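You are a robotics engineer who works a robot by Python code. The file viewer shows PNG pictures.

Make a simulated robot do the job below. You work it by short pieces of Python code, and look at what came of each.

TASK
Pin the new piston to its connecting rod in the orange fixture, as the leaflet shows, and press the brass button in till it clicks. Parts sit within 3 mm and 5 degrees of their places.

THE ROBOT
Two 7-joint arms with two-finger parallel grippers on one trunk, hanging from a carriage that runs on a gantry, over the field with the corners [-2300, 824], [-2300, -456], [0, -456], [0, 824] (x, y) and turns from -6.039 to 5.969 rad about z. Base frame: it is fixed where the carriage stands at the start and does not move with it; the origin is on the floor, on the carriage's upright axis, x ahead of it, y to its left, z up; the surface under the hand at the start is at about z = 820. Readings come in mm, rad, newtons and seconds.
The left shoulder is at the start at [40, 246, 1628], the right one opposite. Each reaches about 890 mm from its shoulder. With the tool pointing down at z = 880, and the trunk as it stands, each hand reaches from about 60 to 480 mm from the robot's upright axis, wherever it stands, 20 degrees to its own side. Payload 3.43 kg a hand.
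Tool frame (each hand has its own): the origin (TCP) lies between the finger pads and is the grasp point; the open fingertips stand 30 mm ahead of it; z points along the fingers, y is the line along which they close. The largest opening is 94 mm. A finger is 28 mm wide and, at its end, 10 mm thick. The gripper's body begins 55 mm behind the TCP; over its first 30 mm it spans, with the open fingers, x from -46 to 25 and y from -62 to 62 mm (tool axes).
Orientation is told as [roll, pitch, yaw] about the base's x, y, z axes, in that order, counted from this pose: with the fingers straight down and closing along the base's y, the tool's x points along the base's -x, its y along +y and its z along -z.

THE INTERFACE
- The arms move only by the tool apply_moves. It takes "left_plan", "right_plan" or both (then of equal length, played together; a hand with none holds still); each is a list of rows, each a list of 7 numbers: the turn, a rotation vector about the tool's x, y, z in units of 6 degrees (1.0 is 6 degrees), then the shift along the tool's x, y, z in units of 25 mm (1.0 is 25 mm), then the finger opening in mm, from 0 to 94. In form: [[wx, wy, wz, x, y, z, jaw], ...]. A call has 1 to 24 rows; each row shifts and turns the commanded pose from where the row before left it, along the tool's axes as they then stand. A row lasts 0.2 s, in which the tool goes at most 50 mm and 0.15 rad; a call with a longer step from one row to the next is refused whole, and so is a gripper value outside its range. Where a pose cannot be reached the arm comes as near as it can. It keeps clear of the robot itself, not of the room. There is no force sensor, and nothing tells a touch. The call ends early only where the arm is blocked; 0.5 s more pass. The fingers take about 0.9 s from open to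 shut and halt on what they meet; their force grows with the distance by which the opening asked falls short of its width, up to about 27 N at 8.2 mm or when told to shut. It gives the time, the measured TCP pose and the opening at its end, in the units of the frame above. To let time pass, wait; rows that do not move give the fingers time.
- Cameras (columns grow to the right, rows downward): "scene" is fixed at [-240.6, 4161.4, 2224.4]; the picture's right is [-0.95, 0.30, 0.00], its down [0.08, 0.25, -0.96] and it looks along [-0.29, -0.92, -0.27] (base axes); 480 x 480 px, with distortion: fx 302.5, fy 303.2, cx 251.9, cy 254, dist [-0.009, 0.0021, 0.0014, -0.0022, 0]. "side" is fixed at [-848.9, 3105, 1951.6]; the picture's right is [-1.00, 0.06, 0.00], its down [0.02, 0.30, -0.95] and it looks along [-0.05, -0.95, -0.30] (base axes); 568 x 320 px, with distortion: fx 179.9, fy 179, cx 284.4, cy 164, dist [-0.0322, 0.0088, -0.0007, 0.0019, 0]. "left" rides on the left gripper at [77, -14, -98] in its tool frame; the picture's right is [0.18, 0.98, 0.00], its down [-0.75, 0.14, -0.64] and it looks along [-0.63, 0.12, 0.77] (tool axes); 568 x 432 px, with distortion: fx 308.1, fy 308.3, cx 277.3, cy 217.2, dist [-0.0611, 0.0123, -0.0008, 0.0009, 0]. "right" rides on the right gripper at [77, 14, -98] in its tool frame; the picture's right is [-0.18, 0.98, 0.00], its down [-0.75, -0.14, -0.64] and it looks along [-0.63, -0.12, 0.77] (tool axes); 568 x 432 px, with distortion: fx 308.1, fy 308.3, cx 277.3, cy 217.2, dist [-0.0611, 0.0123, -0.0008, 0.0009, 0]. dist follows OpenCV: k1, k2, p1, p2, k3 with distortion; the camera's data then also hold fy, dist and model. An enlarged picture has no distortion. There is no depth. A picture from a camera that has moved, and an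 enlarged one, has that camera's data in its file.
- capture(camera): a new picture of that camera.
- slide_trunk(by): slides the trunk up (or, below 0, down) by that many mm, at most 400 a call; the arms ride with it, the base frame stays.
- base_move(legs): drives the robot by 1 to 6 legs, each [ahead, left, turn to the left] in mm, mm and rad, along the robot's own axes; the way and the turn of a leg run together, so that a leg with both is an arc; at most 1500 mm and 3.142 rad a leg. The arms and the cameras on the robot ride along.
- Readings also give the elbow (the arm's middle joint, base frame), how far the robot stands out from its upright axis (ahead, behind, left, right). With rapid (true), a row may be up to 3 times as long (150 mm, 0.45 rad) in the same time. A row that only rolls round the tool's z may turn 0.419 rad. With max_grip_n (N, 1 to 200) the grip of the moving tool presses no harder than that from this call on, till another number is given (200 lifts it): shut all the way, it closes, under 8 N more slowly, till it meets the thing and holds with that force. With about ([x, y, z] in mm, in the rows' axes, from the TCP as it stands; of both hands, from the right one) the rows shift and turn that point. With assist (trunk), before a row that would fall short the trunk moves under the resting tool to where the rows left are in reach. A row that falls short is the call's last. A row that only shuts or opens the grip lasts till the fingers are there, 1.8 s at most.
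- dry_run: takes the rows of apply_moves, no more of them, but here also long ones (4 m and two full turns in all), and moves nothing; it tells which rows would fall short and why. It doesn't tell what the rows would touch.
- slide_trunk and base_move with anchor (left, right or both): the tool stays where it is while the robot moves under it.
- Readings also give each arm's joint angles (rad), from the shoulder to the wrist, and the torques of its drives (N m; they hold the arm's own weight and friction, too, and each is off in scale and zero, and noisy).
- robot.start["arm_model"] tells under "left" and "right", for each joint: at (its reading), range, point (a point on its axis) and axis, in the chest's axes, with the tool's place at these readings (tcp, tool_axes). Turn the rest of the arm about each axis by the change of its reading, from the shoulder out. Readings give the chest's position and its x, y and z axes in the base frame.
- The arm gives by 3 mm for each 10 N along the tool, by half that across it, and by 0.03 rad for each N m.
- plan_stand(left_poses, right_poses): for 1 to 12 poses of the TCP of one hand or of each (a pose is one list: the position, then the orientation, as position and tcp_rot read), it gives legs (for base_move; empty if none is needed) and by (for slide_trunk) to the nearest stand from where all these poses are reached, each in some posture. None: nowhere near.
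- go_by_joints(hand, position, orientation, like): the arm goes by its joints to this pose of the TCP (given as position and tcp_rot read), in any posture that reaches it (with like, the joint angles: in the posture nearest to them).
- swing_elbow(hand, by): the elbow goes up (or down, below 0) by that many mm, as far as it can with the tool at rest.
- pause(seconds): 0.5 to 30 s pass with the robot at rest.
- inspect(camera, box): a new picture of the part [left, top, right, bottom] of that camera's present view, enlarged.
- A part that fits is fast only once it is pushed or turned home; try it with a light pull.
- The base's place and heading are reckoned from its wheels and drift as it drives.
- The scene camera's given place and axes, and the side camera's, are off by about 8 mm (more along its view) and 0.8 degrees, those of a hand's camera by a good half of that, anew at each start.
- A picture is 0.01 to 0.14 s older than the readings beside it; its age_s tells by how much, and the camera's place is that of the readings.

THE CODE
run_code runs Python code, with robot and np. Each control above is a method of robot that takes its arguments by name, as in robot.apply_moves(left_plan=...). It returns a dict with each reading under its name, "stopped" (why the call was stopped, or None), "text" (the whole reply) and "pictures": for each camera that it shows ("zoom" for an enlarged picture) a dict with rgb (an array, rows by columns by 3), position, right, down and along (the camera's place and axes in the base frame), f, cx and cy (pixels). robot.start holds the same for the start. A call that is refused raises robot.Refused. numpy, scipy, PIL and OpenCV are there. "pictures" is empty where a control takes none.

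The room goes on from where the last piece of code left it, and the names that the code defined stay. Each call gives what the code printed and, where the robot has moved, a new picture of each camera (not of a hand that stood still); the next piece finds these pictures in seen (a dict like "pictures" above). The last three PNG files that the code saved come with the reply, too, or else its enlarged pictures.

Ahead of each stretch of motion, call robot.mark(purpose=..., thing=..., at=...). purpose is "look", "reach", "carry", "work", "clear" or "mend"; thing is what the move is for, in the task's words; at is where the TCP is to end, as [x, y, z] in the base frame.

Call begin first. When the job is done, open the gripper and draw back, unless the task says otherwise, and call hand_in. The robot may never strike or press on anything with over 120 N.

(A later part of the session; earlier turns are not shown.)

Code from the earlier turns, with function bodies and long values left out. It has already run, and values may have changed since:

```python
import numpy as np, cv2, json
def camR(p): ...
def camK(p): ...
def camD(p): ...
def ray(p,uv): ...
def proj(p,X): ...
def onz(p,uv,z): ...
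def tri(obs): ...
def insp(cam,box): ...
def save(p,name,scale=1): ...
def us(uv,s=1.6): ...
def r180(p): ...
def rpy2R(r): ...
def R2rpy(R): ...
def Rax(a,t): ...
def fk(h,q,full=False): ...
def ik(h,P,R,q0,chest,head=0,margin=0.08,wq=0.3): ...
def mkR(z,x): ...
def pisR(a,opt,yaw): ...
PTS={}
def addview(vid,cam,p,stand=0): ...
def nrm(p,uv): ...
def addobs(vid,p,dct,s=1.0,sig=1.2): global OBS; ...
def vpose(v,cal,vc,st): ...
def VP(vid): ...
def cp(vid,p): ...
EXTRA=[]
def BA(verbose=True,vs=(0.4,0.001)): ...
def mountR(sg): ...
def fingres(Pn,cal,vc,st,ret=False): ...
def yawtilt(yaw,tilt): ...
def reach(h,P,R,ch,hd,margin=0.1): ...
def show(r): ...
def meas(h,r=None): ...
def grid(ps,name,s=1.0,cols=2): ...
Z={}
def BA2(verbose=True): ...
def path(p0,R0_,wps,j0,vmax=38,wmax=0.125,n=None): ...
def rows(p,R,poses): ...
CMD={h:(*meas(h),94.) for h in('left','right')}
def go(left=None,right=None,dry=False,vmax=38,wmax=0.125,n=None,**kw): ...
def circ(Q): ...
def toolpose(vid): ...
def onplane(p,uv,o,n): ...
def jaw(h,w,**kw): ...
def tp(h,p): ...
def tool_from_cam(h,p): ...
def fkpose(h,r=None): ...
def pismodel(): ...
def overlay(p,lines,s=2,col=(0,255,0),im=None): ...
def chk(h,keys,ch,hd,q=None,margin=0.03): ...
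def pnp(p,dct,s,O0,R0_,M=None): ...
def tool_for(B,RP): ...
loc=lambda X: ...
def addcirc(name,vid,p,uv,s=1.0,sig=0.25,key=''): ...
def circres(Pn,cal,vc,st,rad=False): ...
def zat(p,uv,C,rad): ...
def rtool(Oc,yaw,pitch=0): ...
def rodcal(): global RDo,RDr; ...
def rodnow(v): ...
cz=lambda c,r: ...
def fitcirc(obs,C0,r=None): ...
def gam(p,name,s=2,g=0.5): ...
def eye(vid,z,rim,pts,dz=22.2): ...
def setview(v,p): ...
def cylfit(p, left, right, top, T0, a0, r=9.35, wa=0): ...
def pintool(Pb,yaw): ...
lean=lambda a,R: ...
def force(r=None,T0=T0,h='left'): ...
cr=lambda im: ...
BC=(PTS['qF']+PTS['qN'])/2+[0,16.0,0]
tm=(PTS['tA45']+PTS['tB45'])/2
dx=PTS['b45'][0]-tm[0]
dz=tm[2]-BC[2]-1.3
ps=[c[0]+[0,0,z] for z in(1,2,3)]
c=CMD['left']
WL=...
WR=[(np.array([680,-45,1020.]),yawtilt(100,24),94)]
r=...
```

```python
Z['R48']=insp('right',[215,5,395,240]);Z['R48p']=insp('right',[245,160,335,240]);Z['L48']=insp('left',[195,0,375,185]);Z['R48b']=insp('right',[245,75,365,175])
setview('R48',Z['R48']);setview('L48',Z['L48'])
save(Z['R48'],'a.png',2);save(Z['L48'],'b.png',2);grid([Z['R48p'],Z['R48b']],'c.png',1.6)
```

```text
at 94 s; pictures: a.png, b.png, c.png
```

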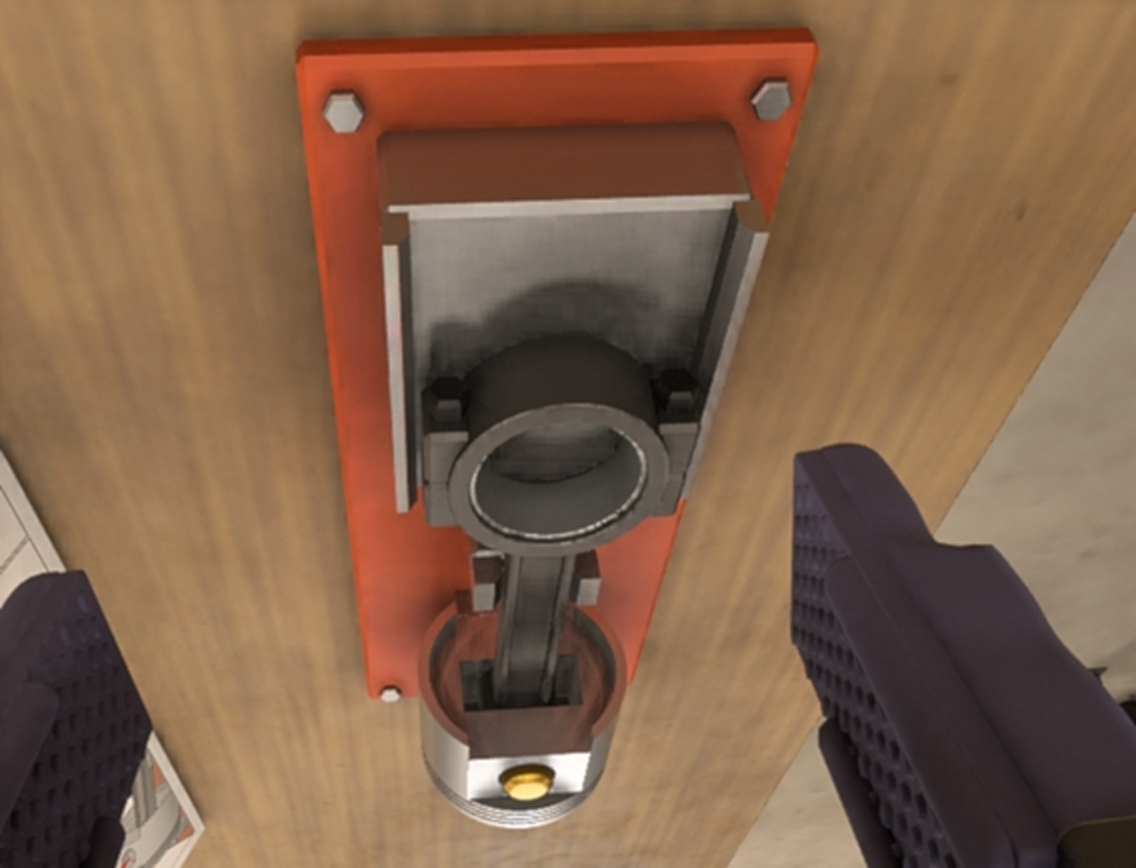

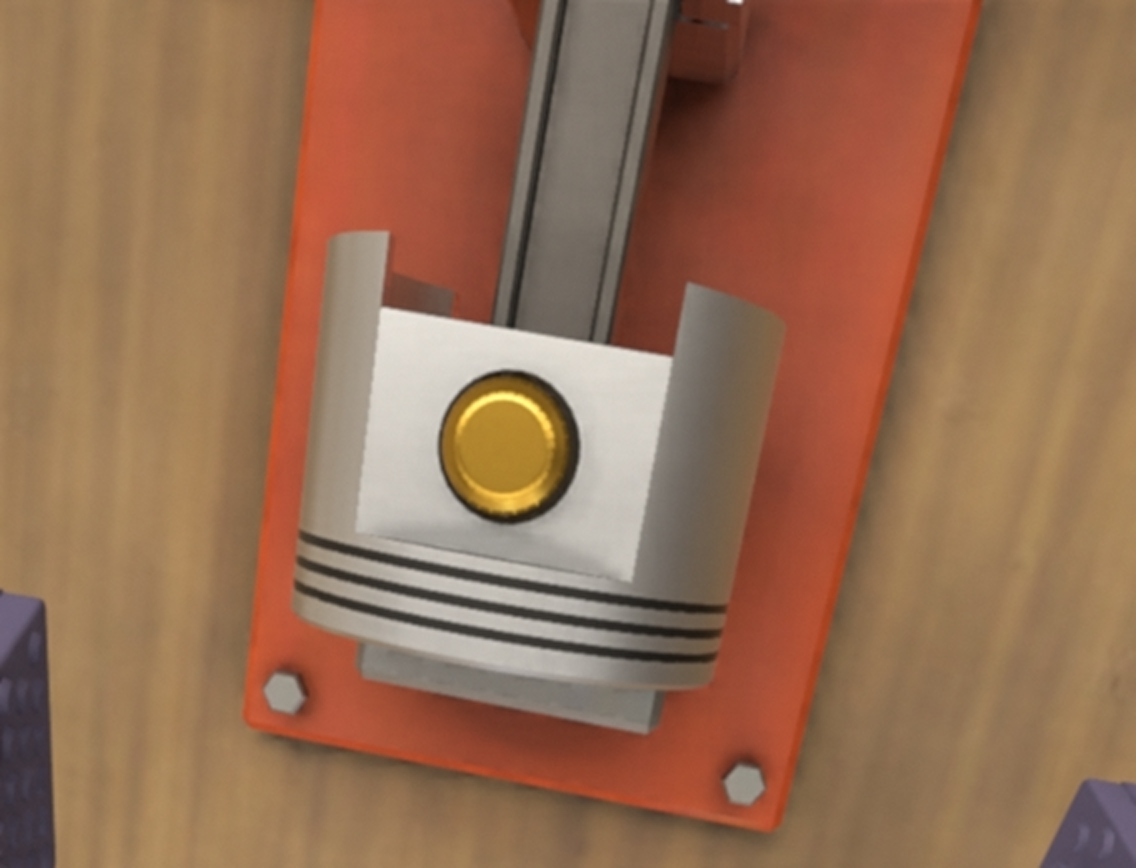

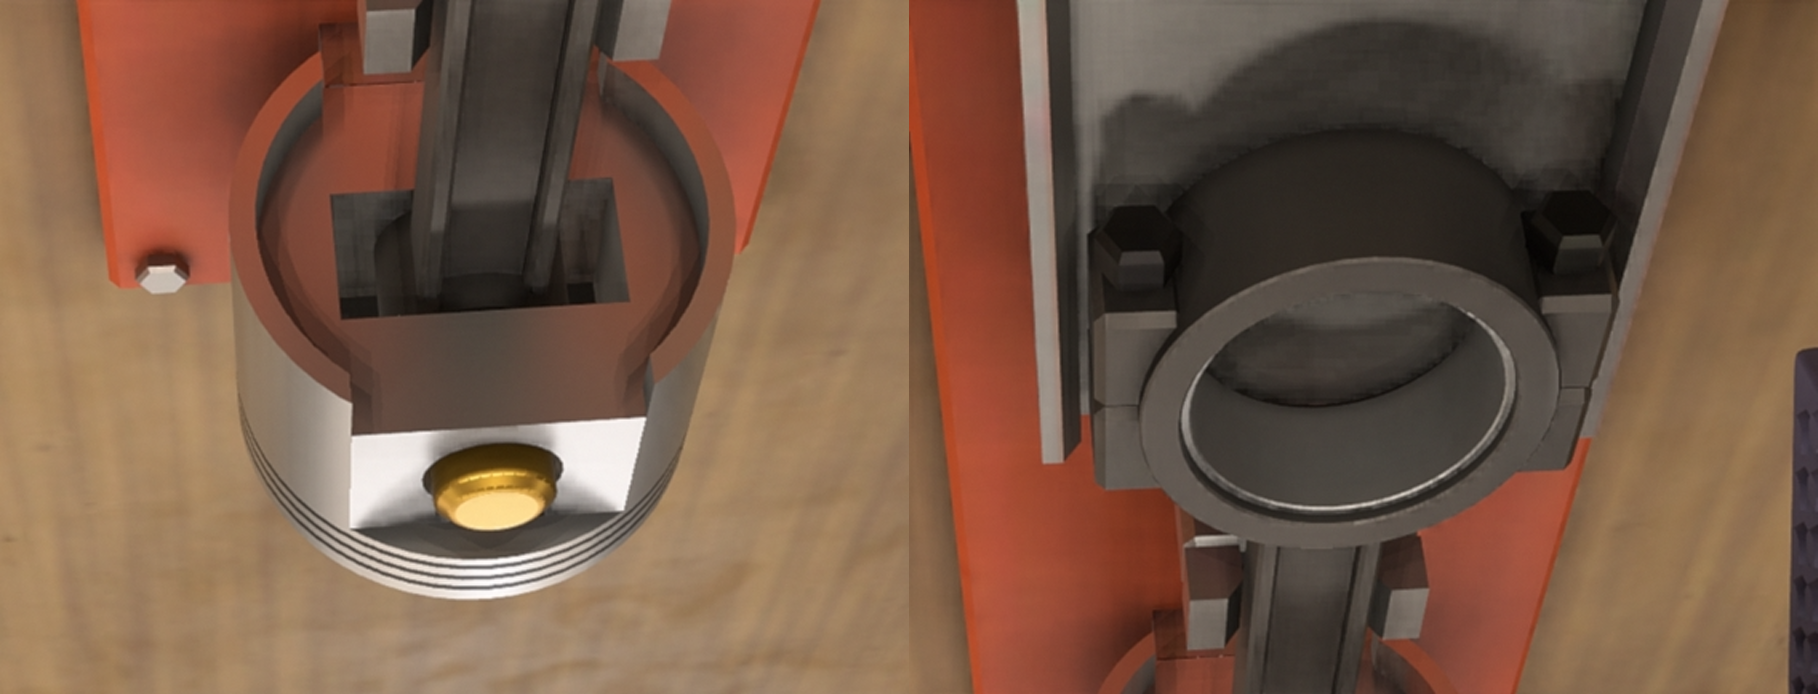

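```python
addobs('L48',Z['L48'],{'zF':(381,306),'zN':(673,357),'zF2':(356,531),'zN2':(632,581),'boltFR':(284,693),'boltNR':(743,785),'b48':(502,448)},2,1.2)
addobs('R48',Z['R48p'],{'zF':(352,436),'zN':(646,417),'zF2':(350,529),'zN2':(622,510),'boltFR':(161,279),'b48':(494,510)},1.6,1.2)
addobs('R48',Z['R48'],{'boltFL':(343,114),'boltNL':(774,101)},2,1.2)
BA2(False)
F,N,F2,N2=[PTS[k] for k in('zF','zN','zF2','zN2')];u=(F-N+F2-N2);u/=np.linalg.norm(u);v=(F2-F+N2-N);v/=np.linalg.norm(v)
fx=(PTS['boltFR']+PTS['boltNR']+PTS['boltFL']+PTS['boltNL'])[0]/4;seat=np.array([fx,PTS['hole'][1],PTS['hole'][2]])
B=(F+N)/2+16*v;print('piston bore vs seat',B-[0,0,61.7]-seat,'yaw',np.degrees(np.arctan2(u[1],u[0])),'roll',np.degrees(np.arcsin(u[2])),'pitch',np.degrees(np.arcsin(v[2])))
print('button top above flat',PTS['b48']-B)
c_,r_,_=circ(onz(cp('R48',Z['R48b']),us([(271,418),(450,290),(609,380),(432,522),(330,326),(560,308),(320,492),(560,478)]),seat[2]+30.85+11.85));print('big end',c_-[fx,seat[1]-134.3],r_,'rod yaw',np.degrees(np.arctan2(B[0]-c_[0],B[1]-c_[1])))
```

```text
piston bore vs seat [0.52 0.06 0.09] yaw 0.3141675487439828 roll 0.3000157533384847 pitch 0.21145096943091984
button top above flat [0.3  0.4  5.75]
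big end [-0.78 -1.8 ] 23.967515497563603 rod yaw 0.5442199127117403
at 94 s; pictures: none, as the robot has not moved
```

Request:
hand_in()

```text
Handed in.
```

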